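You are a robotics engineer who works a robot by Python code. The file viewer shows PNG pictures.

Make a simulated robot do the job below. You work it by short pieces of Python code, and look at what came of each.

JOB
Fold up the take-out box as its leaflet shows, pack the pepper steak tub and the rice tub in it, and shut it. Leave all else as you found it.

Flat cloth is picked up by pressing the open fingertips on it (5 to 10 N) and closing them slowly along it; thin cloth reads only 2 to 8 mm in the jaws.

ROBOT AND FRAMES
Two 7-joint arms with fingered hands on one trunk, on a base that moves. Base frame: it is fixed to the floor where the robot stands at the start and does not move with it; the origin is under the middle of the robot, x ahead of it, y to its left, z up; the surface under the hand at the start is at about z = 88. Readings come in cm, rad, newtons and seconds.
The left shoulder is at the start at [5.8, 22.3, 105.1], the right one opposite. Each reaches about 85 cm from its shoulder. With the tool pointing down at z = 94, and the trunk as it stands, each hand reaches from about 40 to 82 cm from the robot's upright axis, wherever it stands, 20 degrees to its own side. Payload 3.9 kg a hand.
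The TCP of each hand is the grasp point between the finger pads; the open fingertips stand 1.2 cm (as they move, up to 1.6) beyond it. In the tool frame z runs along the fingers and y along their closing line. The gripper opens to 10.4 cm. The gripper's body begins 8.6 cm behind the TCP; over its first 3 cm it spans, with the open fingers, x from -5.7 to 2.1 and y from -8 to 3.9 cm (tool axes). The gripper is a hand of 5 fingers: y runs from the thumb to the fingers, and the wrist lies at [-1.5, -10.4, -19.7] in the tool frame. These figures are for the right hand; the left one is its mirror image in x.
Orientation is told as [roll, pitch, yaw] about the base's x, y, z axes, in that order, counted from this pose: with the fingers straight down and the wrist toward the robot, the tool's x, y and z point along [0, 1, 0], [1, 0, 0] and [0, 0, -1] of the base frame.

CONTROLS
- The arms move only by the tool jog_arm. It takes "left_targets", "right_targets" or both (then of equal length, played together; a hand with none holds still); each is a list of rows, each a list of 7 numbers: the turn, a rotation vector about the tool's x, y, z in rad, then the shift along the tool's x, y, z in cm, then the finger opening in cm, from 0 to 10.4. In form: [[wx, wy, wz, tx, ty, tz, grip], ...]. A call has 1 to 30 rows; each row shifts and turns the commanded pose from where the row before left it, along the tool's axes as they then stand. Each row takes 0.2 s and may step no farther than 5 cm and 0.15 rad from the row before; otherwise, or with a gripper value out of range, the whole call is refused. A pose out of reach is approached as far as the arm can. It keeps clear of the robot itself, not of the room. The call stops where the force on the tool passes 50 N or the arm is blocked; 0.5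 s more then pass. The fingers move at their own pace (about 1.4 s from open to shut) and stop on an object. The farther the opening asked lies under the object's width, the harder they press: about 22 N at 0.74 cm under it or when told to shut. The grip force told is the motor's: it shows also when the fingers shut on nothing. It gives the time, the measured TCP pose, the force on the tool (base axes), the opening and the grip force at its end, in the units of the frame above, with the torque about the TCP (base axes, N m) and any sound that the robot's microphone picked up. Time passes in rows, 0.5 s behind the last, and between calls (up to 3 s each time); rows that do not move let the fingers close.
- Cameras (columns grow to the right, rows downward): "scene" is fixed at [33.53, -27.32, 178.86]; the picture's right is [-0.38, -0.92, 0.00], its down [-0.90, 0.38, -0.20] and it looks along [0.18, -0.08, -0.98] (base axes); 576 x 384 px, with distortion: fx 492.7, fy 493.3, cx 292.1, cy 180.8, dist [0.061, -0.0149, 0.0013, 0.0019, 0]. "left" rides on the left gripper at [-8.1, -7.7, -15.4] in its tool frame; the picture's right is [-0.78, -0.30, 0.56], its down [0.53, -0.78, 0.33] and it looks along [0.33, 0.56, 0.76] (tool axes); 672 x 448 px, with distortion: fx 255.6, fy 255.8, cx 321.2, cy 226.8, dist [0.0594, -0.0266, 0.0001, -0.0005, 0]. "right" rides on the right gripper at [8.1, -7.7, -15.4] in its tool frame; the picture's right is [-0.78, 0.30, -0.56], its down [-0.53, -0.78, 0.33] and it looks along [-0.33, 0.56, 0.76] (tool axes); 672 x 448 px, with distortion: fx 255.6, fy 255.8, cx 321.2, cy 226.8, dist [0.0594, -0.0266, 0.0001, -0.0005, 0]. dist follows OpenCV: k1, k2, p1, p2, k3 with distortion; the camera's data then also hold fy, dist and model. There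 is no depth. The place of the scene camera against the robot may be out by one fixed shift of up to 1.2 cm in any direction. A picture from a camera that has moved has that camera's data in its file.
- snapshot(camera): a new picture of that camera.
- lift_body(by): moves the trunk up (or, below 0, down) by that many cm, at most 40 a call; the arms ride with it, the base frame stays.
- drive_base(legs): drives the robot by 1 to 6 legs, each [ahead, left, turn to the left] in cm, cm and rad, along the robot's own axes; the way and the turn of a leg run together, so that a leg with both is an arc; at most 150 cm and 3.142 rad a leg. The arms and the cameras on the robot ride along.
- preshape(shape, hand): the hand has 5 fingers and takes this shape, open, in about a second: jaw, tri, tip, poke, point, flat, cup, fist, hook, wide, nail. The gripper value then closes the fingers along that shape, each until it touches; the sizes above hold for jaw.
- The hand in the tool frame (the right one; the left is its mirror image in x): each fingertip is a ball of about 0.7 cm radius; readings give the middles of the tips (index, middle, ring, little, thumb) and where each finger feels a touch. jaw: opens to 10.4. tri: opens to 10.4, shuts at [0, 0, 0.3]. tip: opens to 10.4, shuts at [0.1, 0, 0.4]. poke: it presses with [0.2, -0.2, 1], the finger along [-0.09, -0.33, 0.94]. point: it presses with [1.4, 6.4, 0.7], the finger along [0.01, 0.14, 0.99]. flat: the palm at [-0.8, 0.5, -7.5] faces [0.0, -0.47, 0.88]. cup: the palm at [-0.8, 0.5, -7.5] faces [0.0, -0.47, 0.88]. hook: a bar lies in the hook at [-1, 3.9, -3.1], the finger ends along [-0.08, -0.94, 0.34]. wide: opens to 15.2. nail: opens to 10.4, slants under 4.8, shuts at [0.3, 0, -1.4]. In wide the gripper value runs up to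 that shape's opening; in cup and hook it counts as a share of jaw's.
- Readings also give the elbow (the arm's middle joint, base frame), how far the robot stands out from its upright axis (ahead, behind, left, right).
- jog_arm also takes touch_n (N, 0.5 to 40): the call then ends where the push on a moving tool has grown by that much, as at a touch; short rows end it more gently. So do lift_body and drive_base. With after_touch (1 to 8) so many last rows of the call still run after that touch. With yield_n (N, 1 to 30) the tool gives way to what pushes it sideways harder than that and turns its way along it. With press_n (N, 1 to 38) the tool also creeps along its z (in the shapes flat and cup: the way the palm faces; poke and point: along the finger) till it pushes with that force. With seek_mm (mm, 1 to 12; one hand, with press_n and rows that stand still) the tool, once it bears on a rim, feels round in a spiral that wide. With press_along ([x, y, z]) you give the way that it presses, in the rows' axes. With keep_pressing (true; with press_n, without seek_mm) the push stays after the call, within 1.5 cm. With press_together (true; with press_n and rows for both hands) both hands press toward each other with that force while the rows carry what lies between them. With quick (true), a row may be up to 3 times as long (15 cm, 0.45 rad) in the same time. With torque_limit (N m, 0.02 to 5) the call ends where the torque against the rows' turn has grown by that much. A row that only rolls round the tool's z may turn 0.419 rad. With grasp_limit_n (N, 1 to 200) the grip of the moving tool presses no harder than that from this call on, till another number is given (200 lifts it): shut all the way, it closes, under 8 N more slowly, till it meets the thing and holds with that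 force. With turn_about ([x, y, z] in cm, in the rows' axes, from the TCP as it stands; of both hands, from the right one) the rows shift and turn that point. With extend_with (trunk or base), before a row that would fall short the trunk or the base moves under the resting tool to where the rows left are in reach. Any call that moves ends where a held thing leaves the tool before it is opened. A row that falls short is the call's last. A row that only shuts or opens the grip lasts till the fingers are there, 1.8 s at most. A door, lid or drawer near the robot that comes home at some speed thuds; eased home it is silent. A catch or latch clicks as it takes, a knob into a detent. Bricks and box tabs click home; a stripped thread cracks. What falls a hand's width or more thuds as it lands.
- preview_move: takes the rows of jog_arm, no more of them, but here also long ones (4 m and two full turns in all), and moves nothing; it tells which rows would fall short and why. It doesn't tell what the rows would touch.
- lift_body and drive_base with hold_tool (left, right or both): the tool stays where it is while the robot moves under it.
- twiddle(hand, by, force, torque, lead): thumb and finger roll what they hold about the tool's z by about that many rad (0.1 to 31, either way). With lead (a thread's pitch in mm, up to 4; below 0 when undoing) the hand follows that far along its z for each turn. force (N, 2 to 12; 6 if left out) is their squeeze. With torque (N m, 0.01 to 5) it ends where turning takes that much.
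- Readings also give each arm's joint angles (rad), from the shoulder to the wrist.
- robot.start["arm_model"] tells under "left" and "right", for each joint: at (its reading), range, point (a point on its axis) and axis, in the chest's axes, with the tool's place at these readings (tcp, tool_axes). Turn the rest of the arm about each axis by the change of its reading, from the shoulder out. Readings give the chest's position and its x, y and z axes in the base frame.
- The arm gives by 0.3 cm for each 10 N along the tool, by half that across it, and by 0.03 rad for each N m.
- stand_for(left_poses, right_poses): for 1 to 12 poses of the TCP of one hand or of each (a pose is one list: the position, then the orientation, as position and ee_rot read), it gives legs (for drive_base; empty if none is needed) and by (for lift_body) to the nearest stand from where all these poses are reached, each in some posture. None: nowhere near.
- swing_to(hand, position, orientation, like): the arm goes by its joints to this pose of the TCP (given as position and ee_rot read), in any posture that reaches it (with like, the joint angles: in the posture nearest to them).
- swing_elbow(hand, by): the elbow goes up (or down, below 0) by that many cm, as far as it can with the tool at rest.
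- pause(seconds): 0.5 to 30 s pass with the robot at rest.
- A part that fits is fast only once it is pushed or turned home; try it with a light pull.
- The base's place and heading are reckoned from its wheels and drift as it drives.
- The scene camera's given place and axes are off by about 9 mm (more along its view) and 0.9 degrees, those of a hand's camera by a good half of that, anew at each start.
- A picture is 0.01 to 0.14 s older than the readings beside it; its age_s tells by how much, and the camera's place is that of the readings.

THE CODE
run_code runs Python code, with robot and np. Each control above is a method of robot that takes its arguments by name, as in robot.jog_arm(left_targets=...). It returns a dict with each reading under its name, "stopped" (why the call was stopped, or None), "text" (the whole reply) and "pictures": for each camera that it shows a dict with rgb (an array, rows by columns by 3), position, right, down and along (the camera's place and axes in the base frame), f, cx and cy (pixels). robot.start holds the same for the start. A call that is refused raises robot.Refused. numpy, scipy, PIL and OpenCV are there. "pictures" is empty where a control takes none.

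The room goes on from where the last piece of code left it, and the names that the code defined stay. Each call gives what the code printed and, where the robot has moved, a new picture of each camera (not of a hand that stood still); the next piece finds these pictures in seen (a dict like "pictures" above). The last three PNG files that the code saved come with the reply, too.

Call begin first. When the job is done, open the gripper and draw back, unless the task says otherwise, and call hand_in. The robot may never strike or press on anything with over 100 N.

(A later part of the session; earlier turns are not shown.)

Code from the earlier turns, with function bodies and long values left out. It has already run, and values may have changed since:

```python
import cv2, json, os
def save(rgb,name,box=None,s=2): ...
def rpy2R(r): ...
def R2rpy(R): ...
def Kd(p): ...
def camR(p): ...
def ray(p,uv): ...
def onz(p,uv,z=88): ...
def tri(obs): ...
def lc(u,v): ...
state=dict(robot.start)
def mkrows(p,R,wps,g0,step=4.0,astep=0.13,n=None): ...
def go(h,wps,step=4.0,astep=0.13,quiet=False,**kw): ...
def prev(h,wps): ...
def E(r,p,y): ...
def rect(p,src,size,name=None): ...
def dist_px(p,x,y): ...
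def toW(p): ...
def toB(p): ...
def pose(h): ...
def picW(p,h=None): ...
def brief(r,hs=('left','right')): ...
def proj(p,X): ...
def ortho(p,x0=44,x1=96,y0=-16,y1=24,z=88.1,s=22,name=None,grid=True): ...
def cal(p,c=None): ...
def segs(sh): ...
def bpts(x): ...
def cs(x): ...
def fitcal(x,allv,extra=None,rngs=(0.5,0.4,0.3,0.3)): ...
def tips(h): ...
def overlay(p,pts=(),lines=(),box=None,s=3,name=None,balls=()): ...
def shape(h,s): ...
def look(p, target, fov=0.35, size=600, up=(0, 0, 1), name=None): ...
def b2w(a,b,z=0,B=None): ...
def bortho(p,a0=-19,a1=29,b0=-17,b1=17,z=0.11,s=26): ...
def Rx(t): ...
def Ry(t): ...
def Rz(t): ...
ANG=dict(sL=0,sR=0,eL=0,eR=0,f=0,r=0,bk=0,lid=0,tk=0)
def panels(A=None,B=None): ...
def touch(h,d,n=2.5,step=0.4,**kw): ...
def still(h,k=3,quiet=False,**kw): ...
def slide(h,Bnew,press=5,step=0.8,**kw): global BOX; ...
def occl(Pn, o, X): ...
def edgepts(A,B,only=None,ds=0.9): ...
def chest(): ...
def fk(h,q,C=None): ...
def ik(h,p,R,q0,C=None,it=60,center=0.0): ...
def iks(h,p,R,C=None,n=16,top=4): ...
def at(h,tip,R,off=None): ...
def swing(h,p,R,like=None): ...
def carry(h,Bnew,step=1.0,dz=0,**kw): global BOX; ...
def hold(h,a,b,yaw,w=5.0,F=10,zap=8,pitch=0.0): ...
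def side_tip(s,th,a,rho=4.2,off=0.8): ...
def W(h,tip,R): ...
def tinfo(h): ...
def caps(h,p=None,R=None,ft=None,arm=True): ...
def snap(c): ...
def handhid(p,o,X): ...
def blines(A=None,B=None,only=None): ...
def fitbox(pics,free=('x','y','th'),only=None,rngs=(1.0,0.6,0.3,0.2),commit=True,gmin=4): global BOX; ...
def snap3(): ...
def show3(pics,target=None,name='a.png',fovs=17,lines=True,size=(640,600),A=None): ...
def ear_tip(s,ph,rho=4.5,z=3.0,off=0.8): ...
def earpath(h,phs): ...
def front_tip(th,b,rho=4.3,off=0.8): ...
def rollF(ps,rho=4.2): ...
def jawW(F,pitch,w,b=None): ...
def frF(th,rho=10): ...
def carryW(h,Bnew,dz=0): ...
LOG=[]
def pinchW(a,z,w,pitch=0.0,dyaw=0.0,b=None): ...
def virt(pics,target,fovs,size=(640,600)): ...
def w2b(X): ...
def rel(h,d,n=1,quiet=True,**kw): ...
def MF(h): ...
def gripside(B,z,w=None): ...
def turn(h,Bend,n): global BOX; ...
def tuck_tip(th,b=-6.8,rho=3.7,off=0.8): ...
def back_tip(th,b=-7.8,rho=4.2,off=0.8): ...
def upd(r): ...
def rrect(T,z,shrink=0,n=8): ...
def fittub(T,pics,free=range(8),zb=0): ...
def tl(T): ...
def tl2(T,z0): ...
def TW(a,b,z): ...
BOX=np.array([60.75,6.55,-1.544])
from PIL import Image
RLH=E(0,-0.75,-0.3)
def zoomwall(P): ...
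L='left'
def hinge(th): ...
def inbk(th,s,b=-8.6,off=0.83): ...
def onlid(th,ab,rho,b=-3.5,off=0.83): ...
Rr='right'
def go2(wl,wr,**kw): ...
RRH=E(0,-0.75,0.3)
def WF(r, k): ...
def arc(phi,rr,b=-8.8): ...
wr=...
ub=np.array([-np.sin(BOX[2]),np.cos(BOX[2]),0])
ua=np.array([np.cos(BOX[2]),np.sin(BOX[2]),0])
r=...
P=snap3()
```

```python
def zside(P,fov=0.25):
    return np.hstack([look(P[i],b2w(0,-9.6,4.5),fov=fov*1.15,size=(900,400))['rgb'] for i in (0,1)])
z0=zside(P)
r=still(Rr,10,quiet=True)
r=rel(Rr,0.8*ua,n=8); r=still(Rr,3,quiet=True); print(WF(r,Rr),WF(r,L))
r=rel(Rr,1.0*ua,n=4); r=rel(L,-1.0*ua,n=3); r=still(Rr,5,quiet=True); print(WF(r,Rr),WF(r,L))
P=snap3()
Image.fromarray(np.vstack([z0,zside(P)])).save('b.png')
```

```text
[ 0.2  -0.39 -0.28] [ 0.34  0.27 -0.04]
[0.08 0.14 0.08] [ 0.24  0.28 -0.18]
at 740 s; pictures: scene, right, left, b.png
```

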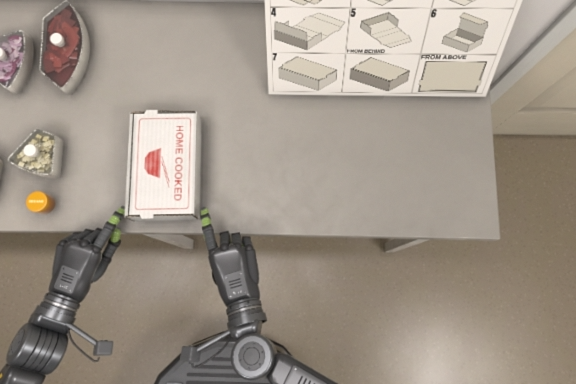

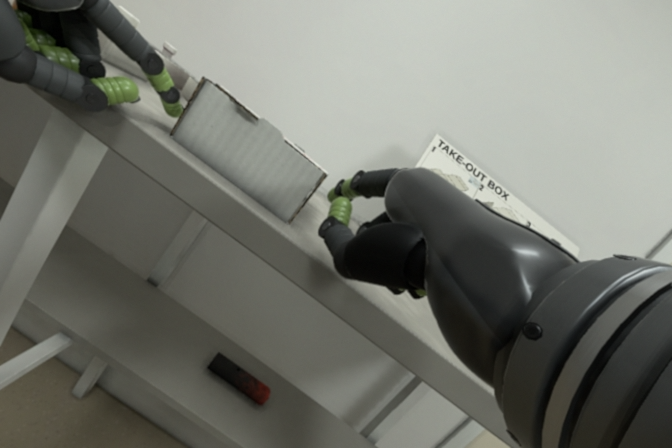

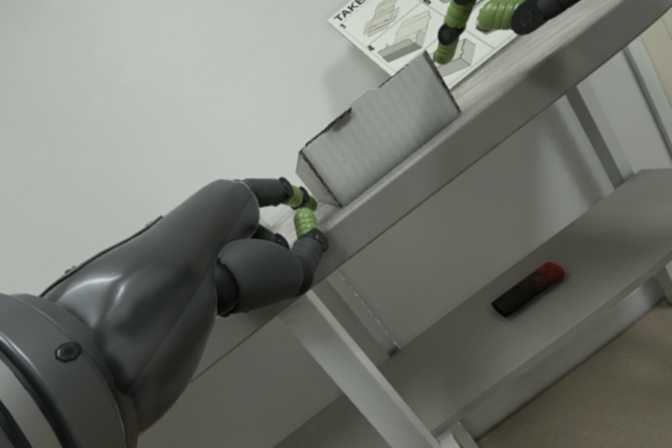

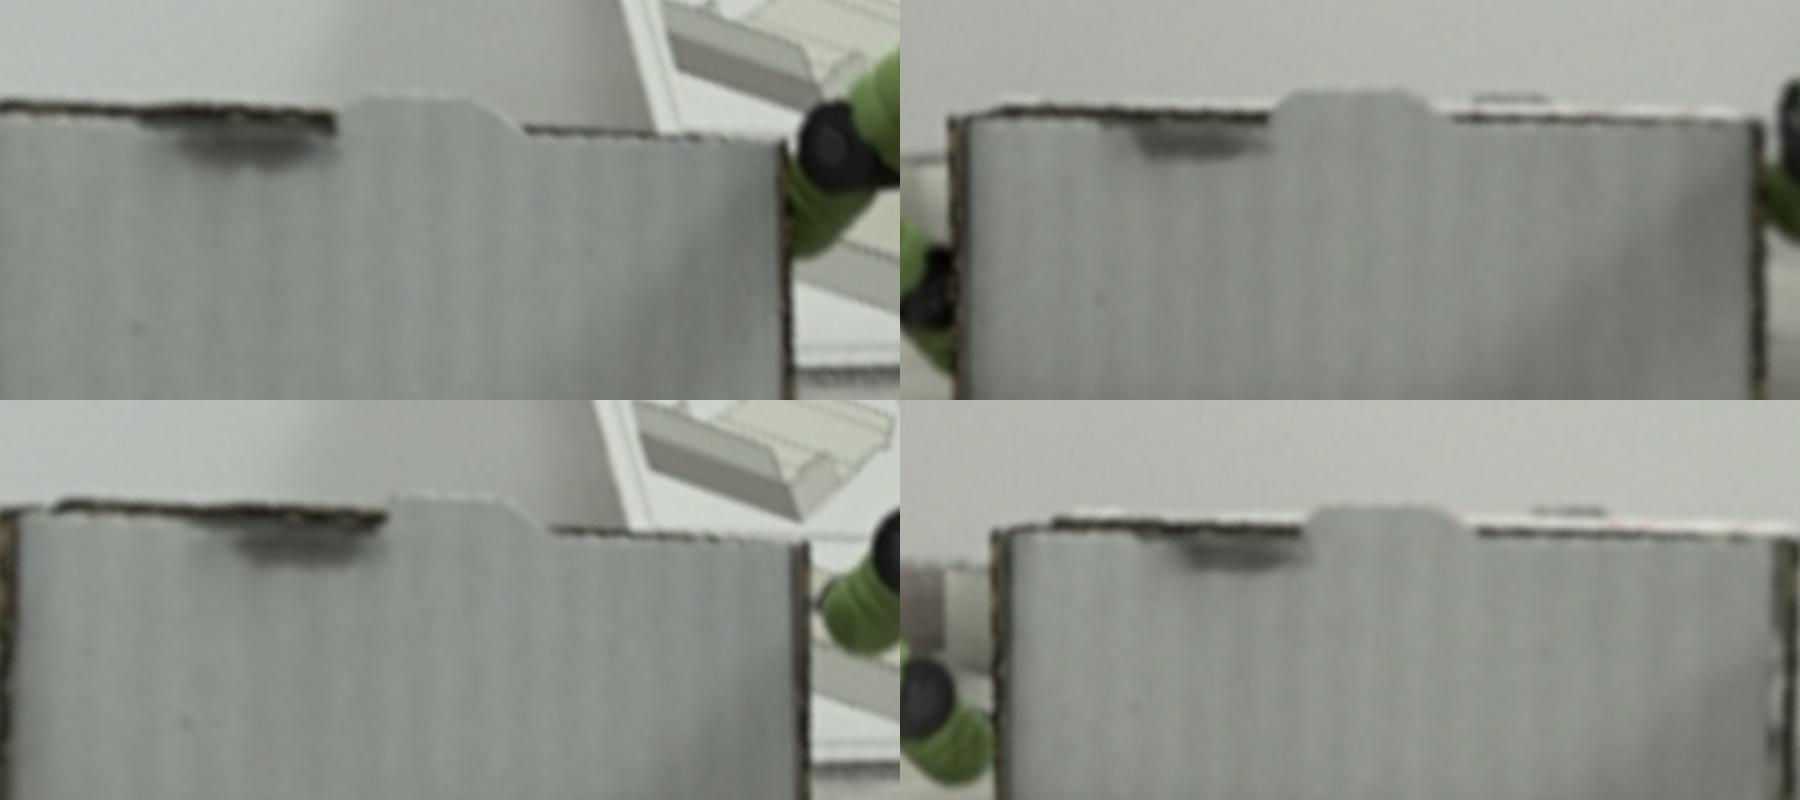

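```python
ANG.update(bk=87,lid=92,tk=88,f=88,sL=90,sR=90)
fitbox(P,free=('x','y','th'),rngs=(0.6,0.4,0.3,0.2))
RPr=E(0,-0.45,0.45)
wl=[W(L,b2w(-9,-12,3),RLH),W(L,b2w(-12,-13,6),RLH)]
wr=[W(Rr,b2w(9,-10,7),RRH),W(Rr,b2w(8,-8,11),RRH),W(Rr,b2w(-2.5,0,10),RPr),W(Rr,b2w(-2.5,0,7.2),RPr)]
prev(L,wl); prev(Rr,wr)
```

```text
fit [62.155, 6.802, -1.527] {} n 598 med 0.51
every row is in reach
left fingertips at the last pose, as now bent (base frame): [[54.4, 3.4, 93.8], [49.2, 11.1, 93.4], [49.7, 12.6, 93.6], [50.3, 13.6, 93.9], [51.0, 5.7, 93.7]]
right hand would fall short: row 3, 4, 5 (row 3: joint 5 at its end (1 is at the shoulder); short by 0.9 cm and 0.035 rad; another posture of the arm reaches the last pose; with extend_with the robot looks for a place from which the rows are in reach)
right fingertips at the last pose, as now bent (base frame): [[62.9, -10.2, 95.1], [54.3, -12.9, 97.2], [53.9, -14.4, 97.5], [53.7, -15.7, 97.9], [58.8, -9.9, 96.1]]
at 740 s; pictures: scene
```

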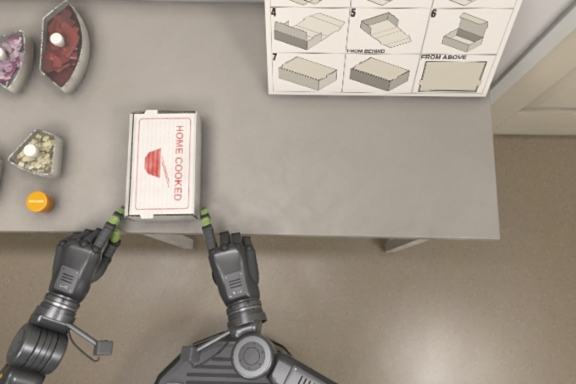

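```python
RPl=E(0,0.0,-0.6)
wr=[W(Rr,b2w(10,-11,4.5),RRH)]
wl=[W(L,b2w(-9,-11,4),RLH),W(L,b2w(-9,-10,12),E(0,-0.5,-0.4)),W(L,b2w(-2.5,0,11),RPl),W(L,b2w(-2.5,0,7.2),RPl)]
prev(L,wl); prev(Rr,wr)
```

```text
every row is in reach
left fingertips at the last pose, as now bent (base frame): [[63.1, -10.1, 95.1], [61.5, -3.0, 100.9], [62.6, -2.0, 101.4], [63.7, -1.4, 101.8], [61.1, -7.7, 97.8]]
every row is in reach
right fingertips at the last pose, as now bent (base frame): [[48.2, -17.9, 92.3], [39.1, -19.4, 91.7], [38.3, -20.8, 91.9], [37.9, -21.9, 92.3], [44.1, -17.1, 92.1]]
at 740 s; pictures: scene
```

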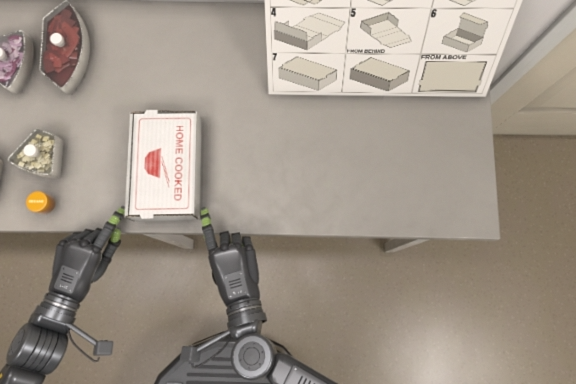

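```python
r=go(Rr,wr,step=1.5,quiet=True)
r=go(L,wl,step=2.5,quiet=True); tinfo(L)
def zs(p): return look(p,b2w(0,-9.6,4.5),fov=0.33,size=(900,400))['rgb']
zz=[zs(snap('right'))]
r=touch(L,[0,0,-1.6],n=2.0,step=0.1,quiet=True); r=still(L,3,quiet=True); print(w2b(tips(L)[0]),WF(r,L))
for i in range(6):
    r=rel(L,[0,0,-0.1]); r=still(L,3,quiet=True); f=WF(r,L); print(pose(L)[0][2],w2b(tips(L)[0]),f)
    if f[2]>6: break
zz.append(zs(snap('right')))
r=rel(L,[0,0,2.5],n=5); r=still(L,5,quiet=True)
zz.append(zs(snap('right')))
Image.fromarray(np.vstack(zz)).save('b.png')
```

```text
idx [62.19  9.37 95.05] touch None
[-2.56  0.06  6.06] [-0.27  0.39  2.27]
94.10999999999999 [-2.51  0.17  6.12] [-0.46  0.54  2.84]
94.04999999999998 [-2.52  0.24  6.2 ] [-0.13 -0.23  3.1 ]
94.06999999999998 [-2.55  0.25  6.1 ] [-0.57 -0.29  3.45]
93.94999999999999 [-2.54  0.09  6.08] [-0.85  1.17  5.96]
93.91999999999999 [-2.58  0.11  5.99] [-0.51  0.24  6.96]
at 759 s; pictures: scene, right, left, b.png
```

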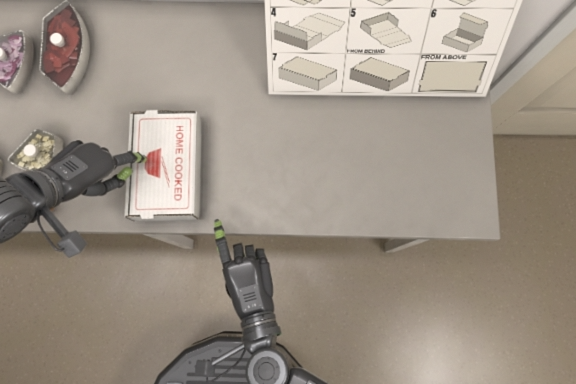

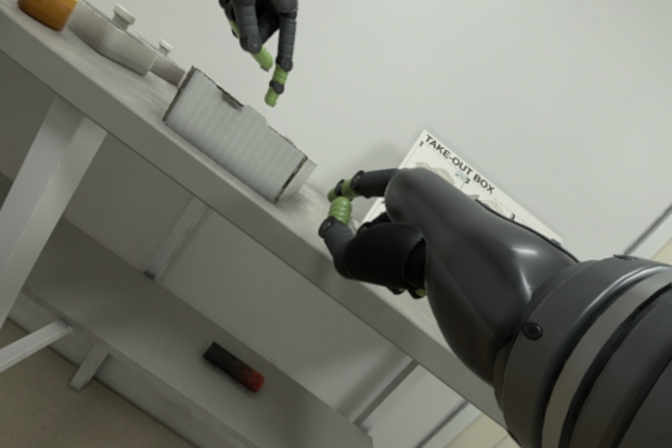

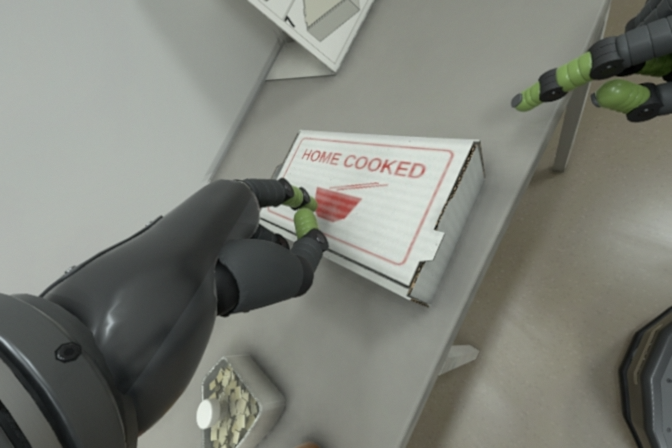

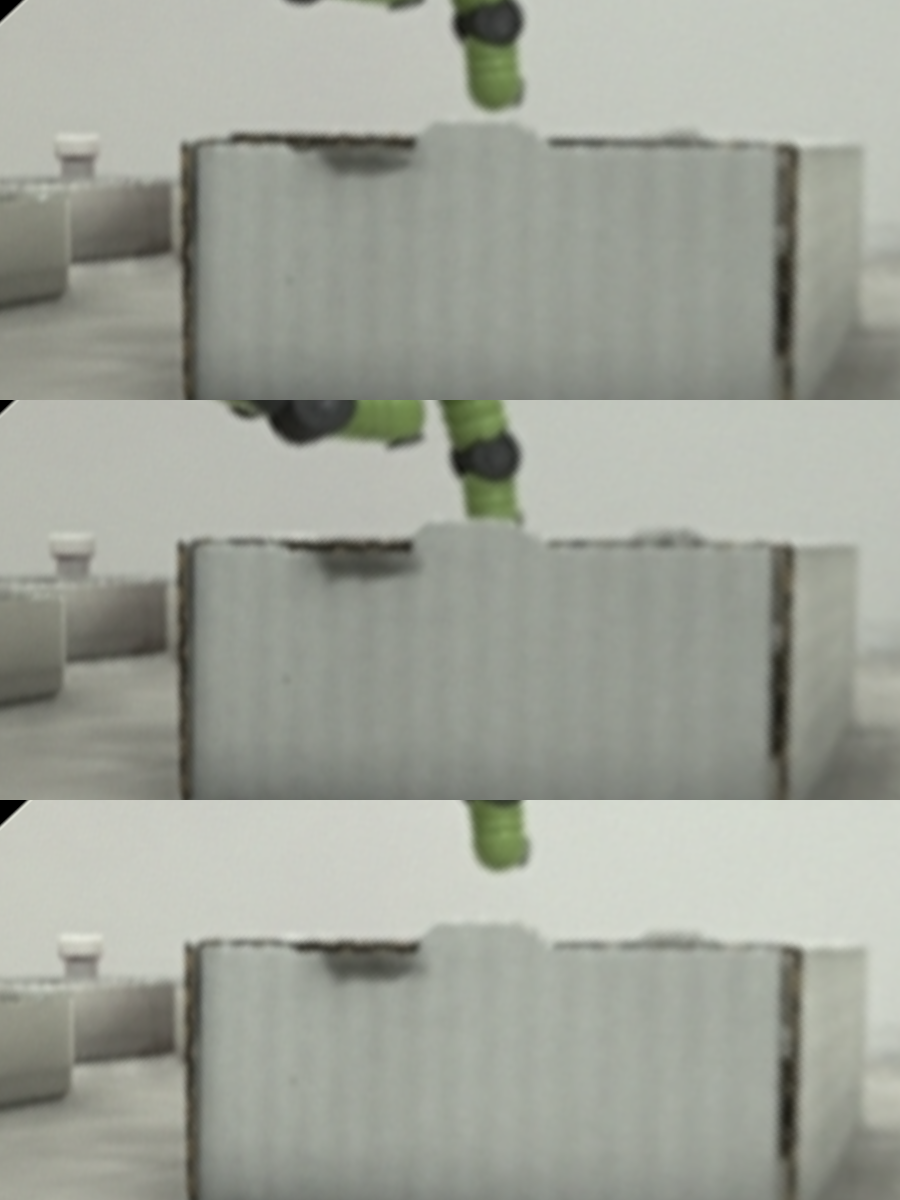

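```python
wl=[W(L,b2w(-3,0,14),RPl),W(L,b2w(-6,14,15),E(0,-0.1,-1.2))]
prev(L,wl)
r=go(L,wl,step=2.5,quiet=True)
zz=[zs(snap('right'))]
for i in range(2): r=upd(robot.pause(seconds=30))
P=snap3(); zz.append(zs(P[1]))
Image.fromarray(np.vstack(zz)).save('b.png')
a=look(P[0],b2w(0,2,4),fov=0.42,size=(900,700))['rgb']; b=look(P[2],b2w(0,0,4),fov=0.15,size=(700,700),up=(1,0,0))['rgb']
Image.fromarray(np.hstack([a,b])).save('a.png')
print([l for t in LOG for l in t.split('\n') if any(w in l.lower() for w in('sound','click','heard','thud','crack'))])
```

```text
left hand would fall short: row 4 (row 4: the arm is stretched; short by 6.0 cm and 0.209 rad; no clear posture reaches the last pose from here; it does with the base 10.0 cm ahead and 0.0 to the left and the trunk moved by -30.0; with extend_with the robot looks for a place from which the rows are in reach)
left fingertips at the last pose, as now bent (base frame): [[77.3, -11.6, 102.9], [80.0, -4.2, 108.0], [81.5, -3.9, 108.4], [82.7, -4.0, 108.8], [77.1, -8.2, 105.3]]
!!!  left hand out of reach, approached as far as the arm can: row 9 (row 9: the arm is stretched; short by 1.6 cm and 0.052 rad)
['heard: click, click']
at 822 s; pictures: scene, left, b.png, a.png
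```

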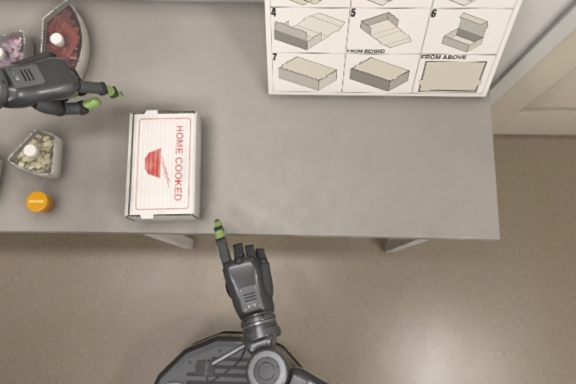

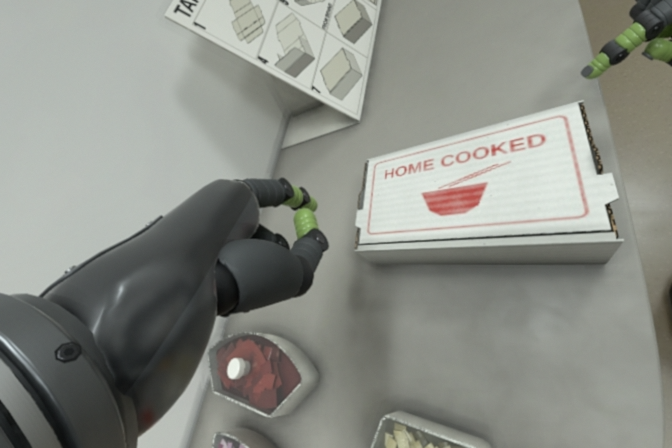

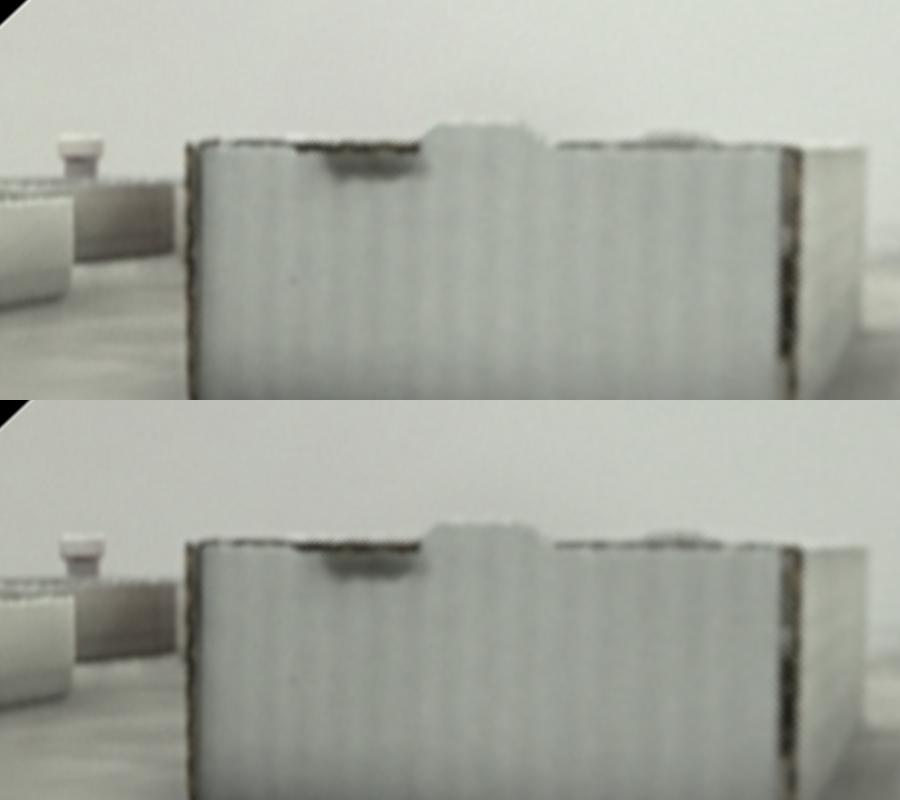

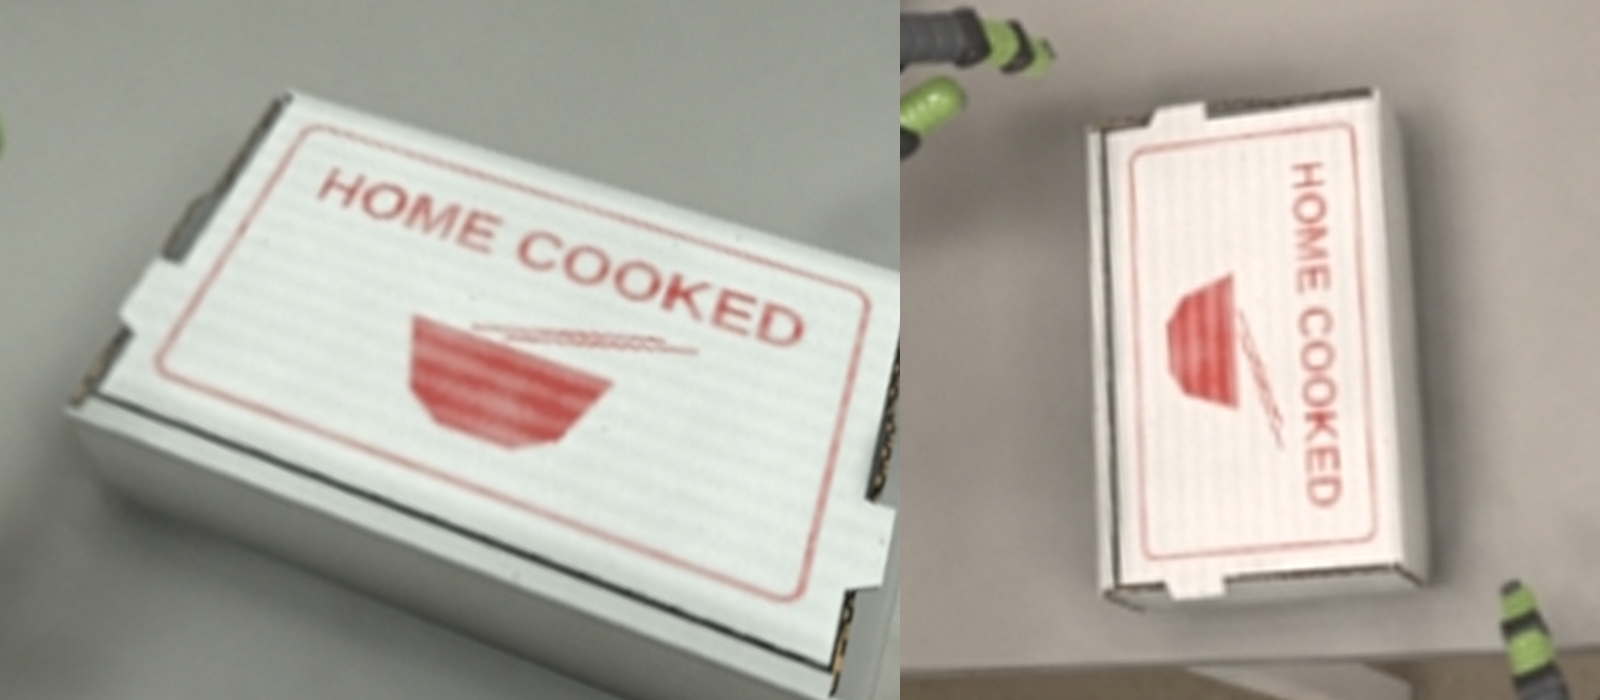

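```python
wl=[W(L,[62,18,108],E(0,-0.2,-0.7)),W(L,[46,27,110],E(0,-0.4,-0.5))]
wr=[W(Rr,[46,-9,96],RRH),W(Rr,[45,-22,105],E(0,-0.75,0.3))]
ok=[('every row' in prev(k,w)['text']) for k,w in ((L,wl),(Rr,wr))]
if all(ok):
    r=go(L,wl,step=3); r=go(Rr,wr,step=3)
    shape(L,'jaw'); shape(Rr,'jaw')
    r=upd(robot.pause(seconds=20))
    print(r['left_width'],r['right_width'])
    s0=robot.start['pictures']['scene']['rgb']; s1=snap('scene')['rgb']
    Image.fromarray(cv2.resize(np.hstack([s0,s1]),None,fx=1.6,fy=1.6,interpolation=cv2.INTER_CUBIC)).save('a.png')
```

```text
every row is in reach
left fingertips at the last pose, as now bent (base frame): [[55.1, 12.7, 109.7], [51.7, 21.0, 112.3], [52.6, 22.3, 112.7], [53.5, 23.1, 113.1], [52.4, 15.5, 111.0]]
every row is in reach
right fingertips at the last pose, as now bent (base frame): [[34.7, -31.9, 104.9], [25.6, -33.3, 104.4], [24.8, -34.8, 104.6], [24.4, -35.9, 104.9], [30.6, -31.1, 104.7]]
t=825.4 stop=None
 left p=[ 41.4   31.   107.24] rpy=[ 0.   -0.41 -0.51] F=[ 0.38  1.14 -0.5 ] w=9.61 gf=0.1
t=828.2 stop=None
 right p=[ 40.95 -24.83 100.7 ] rpy=[ 0.   -0.75  0.3 ] F=[ 0.22 -0.01 -0.3 ] w=0.00 gf=0.2
10.35 9.66
at 851 s; pictures: scene, right, left, a.png
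```

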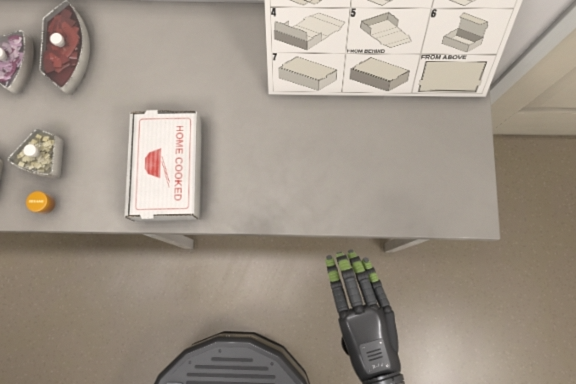

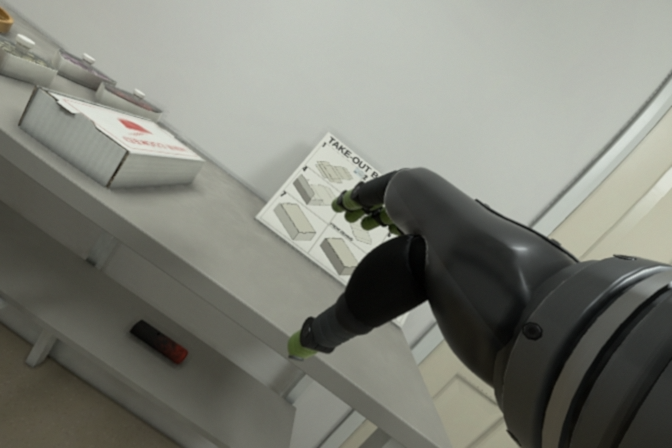

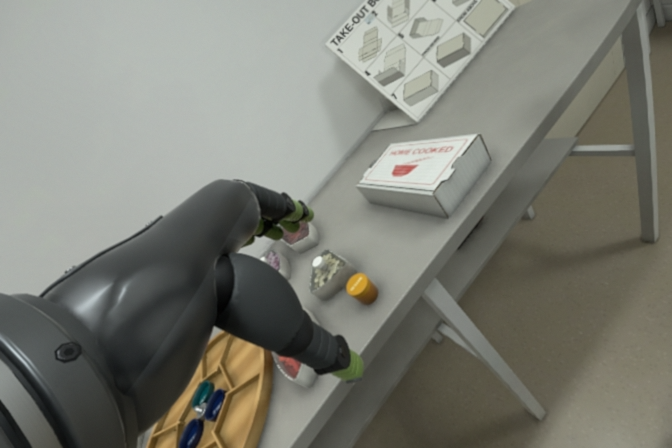

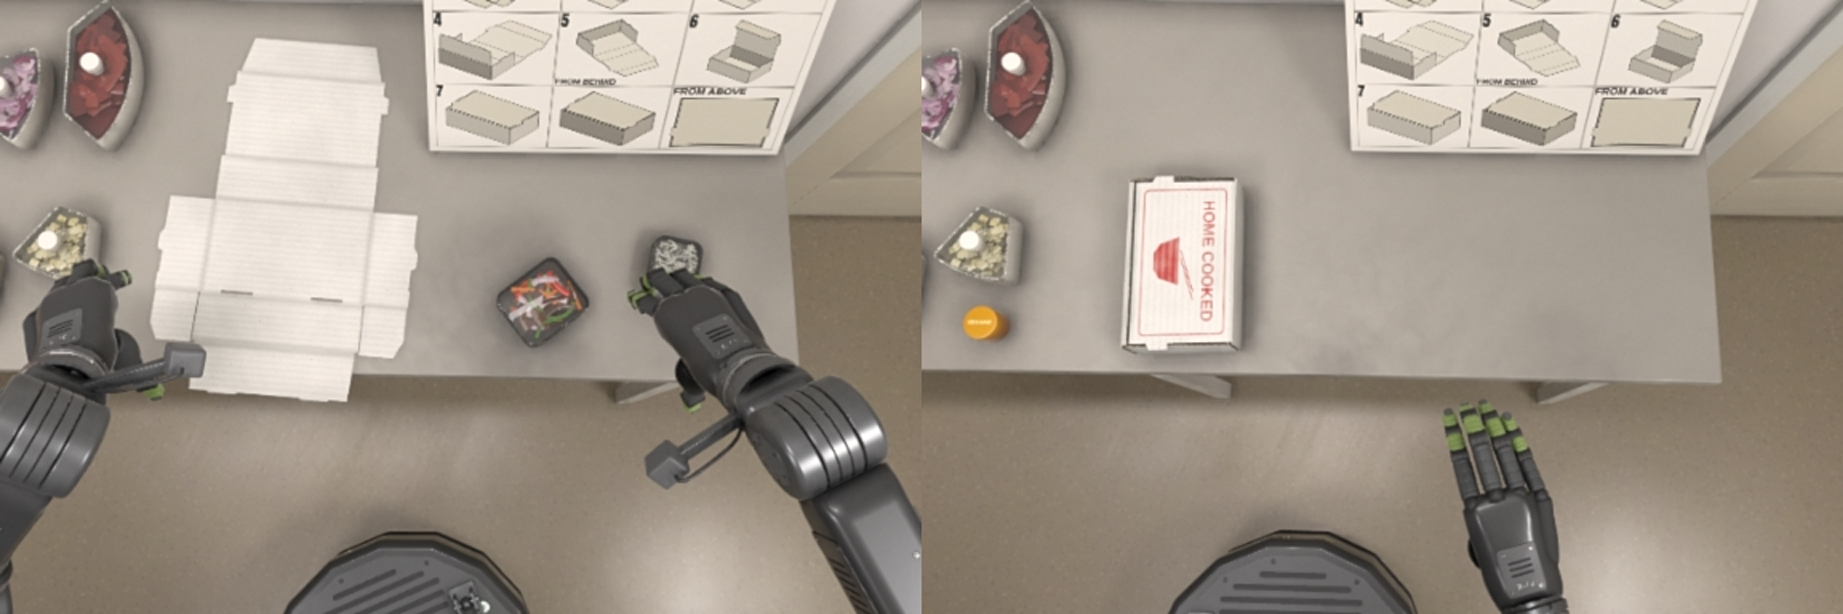

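Request:
hand_in()

```text
Handed in.
```

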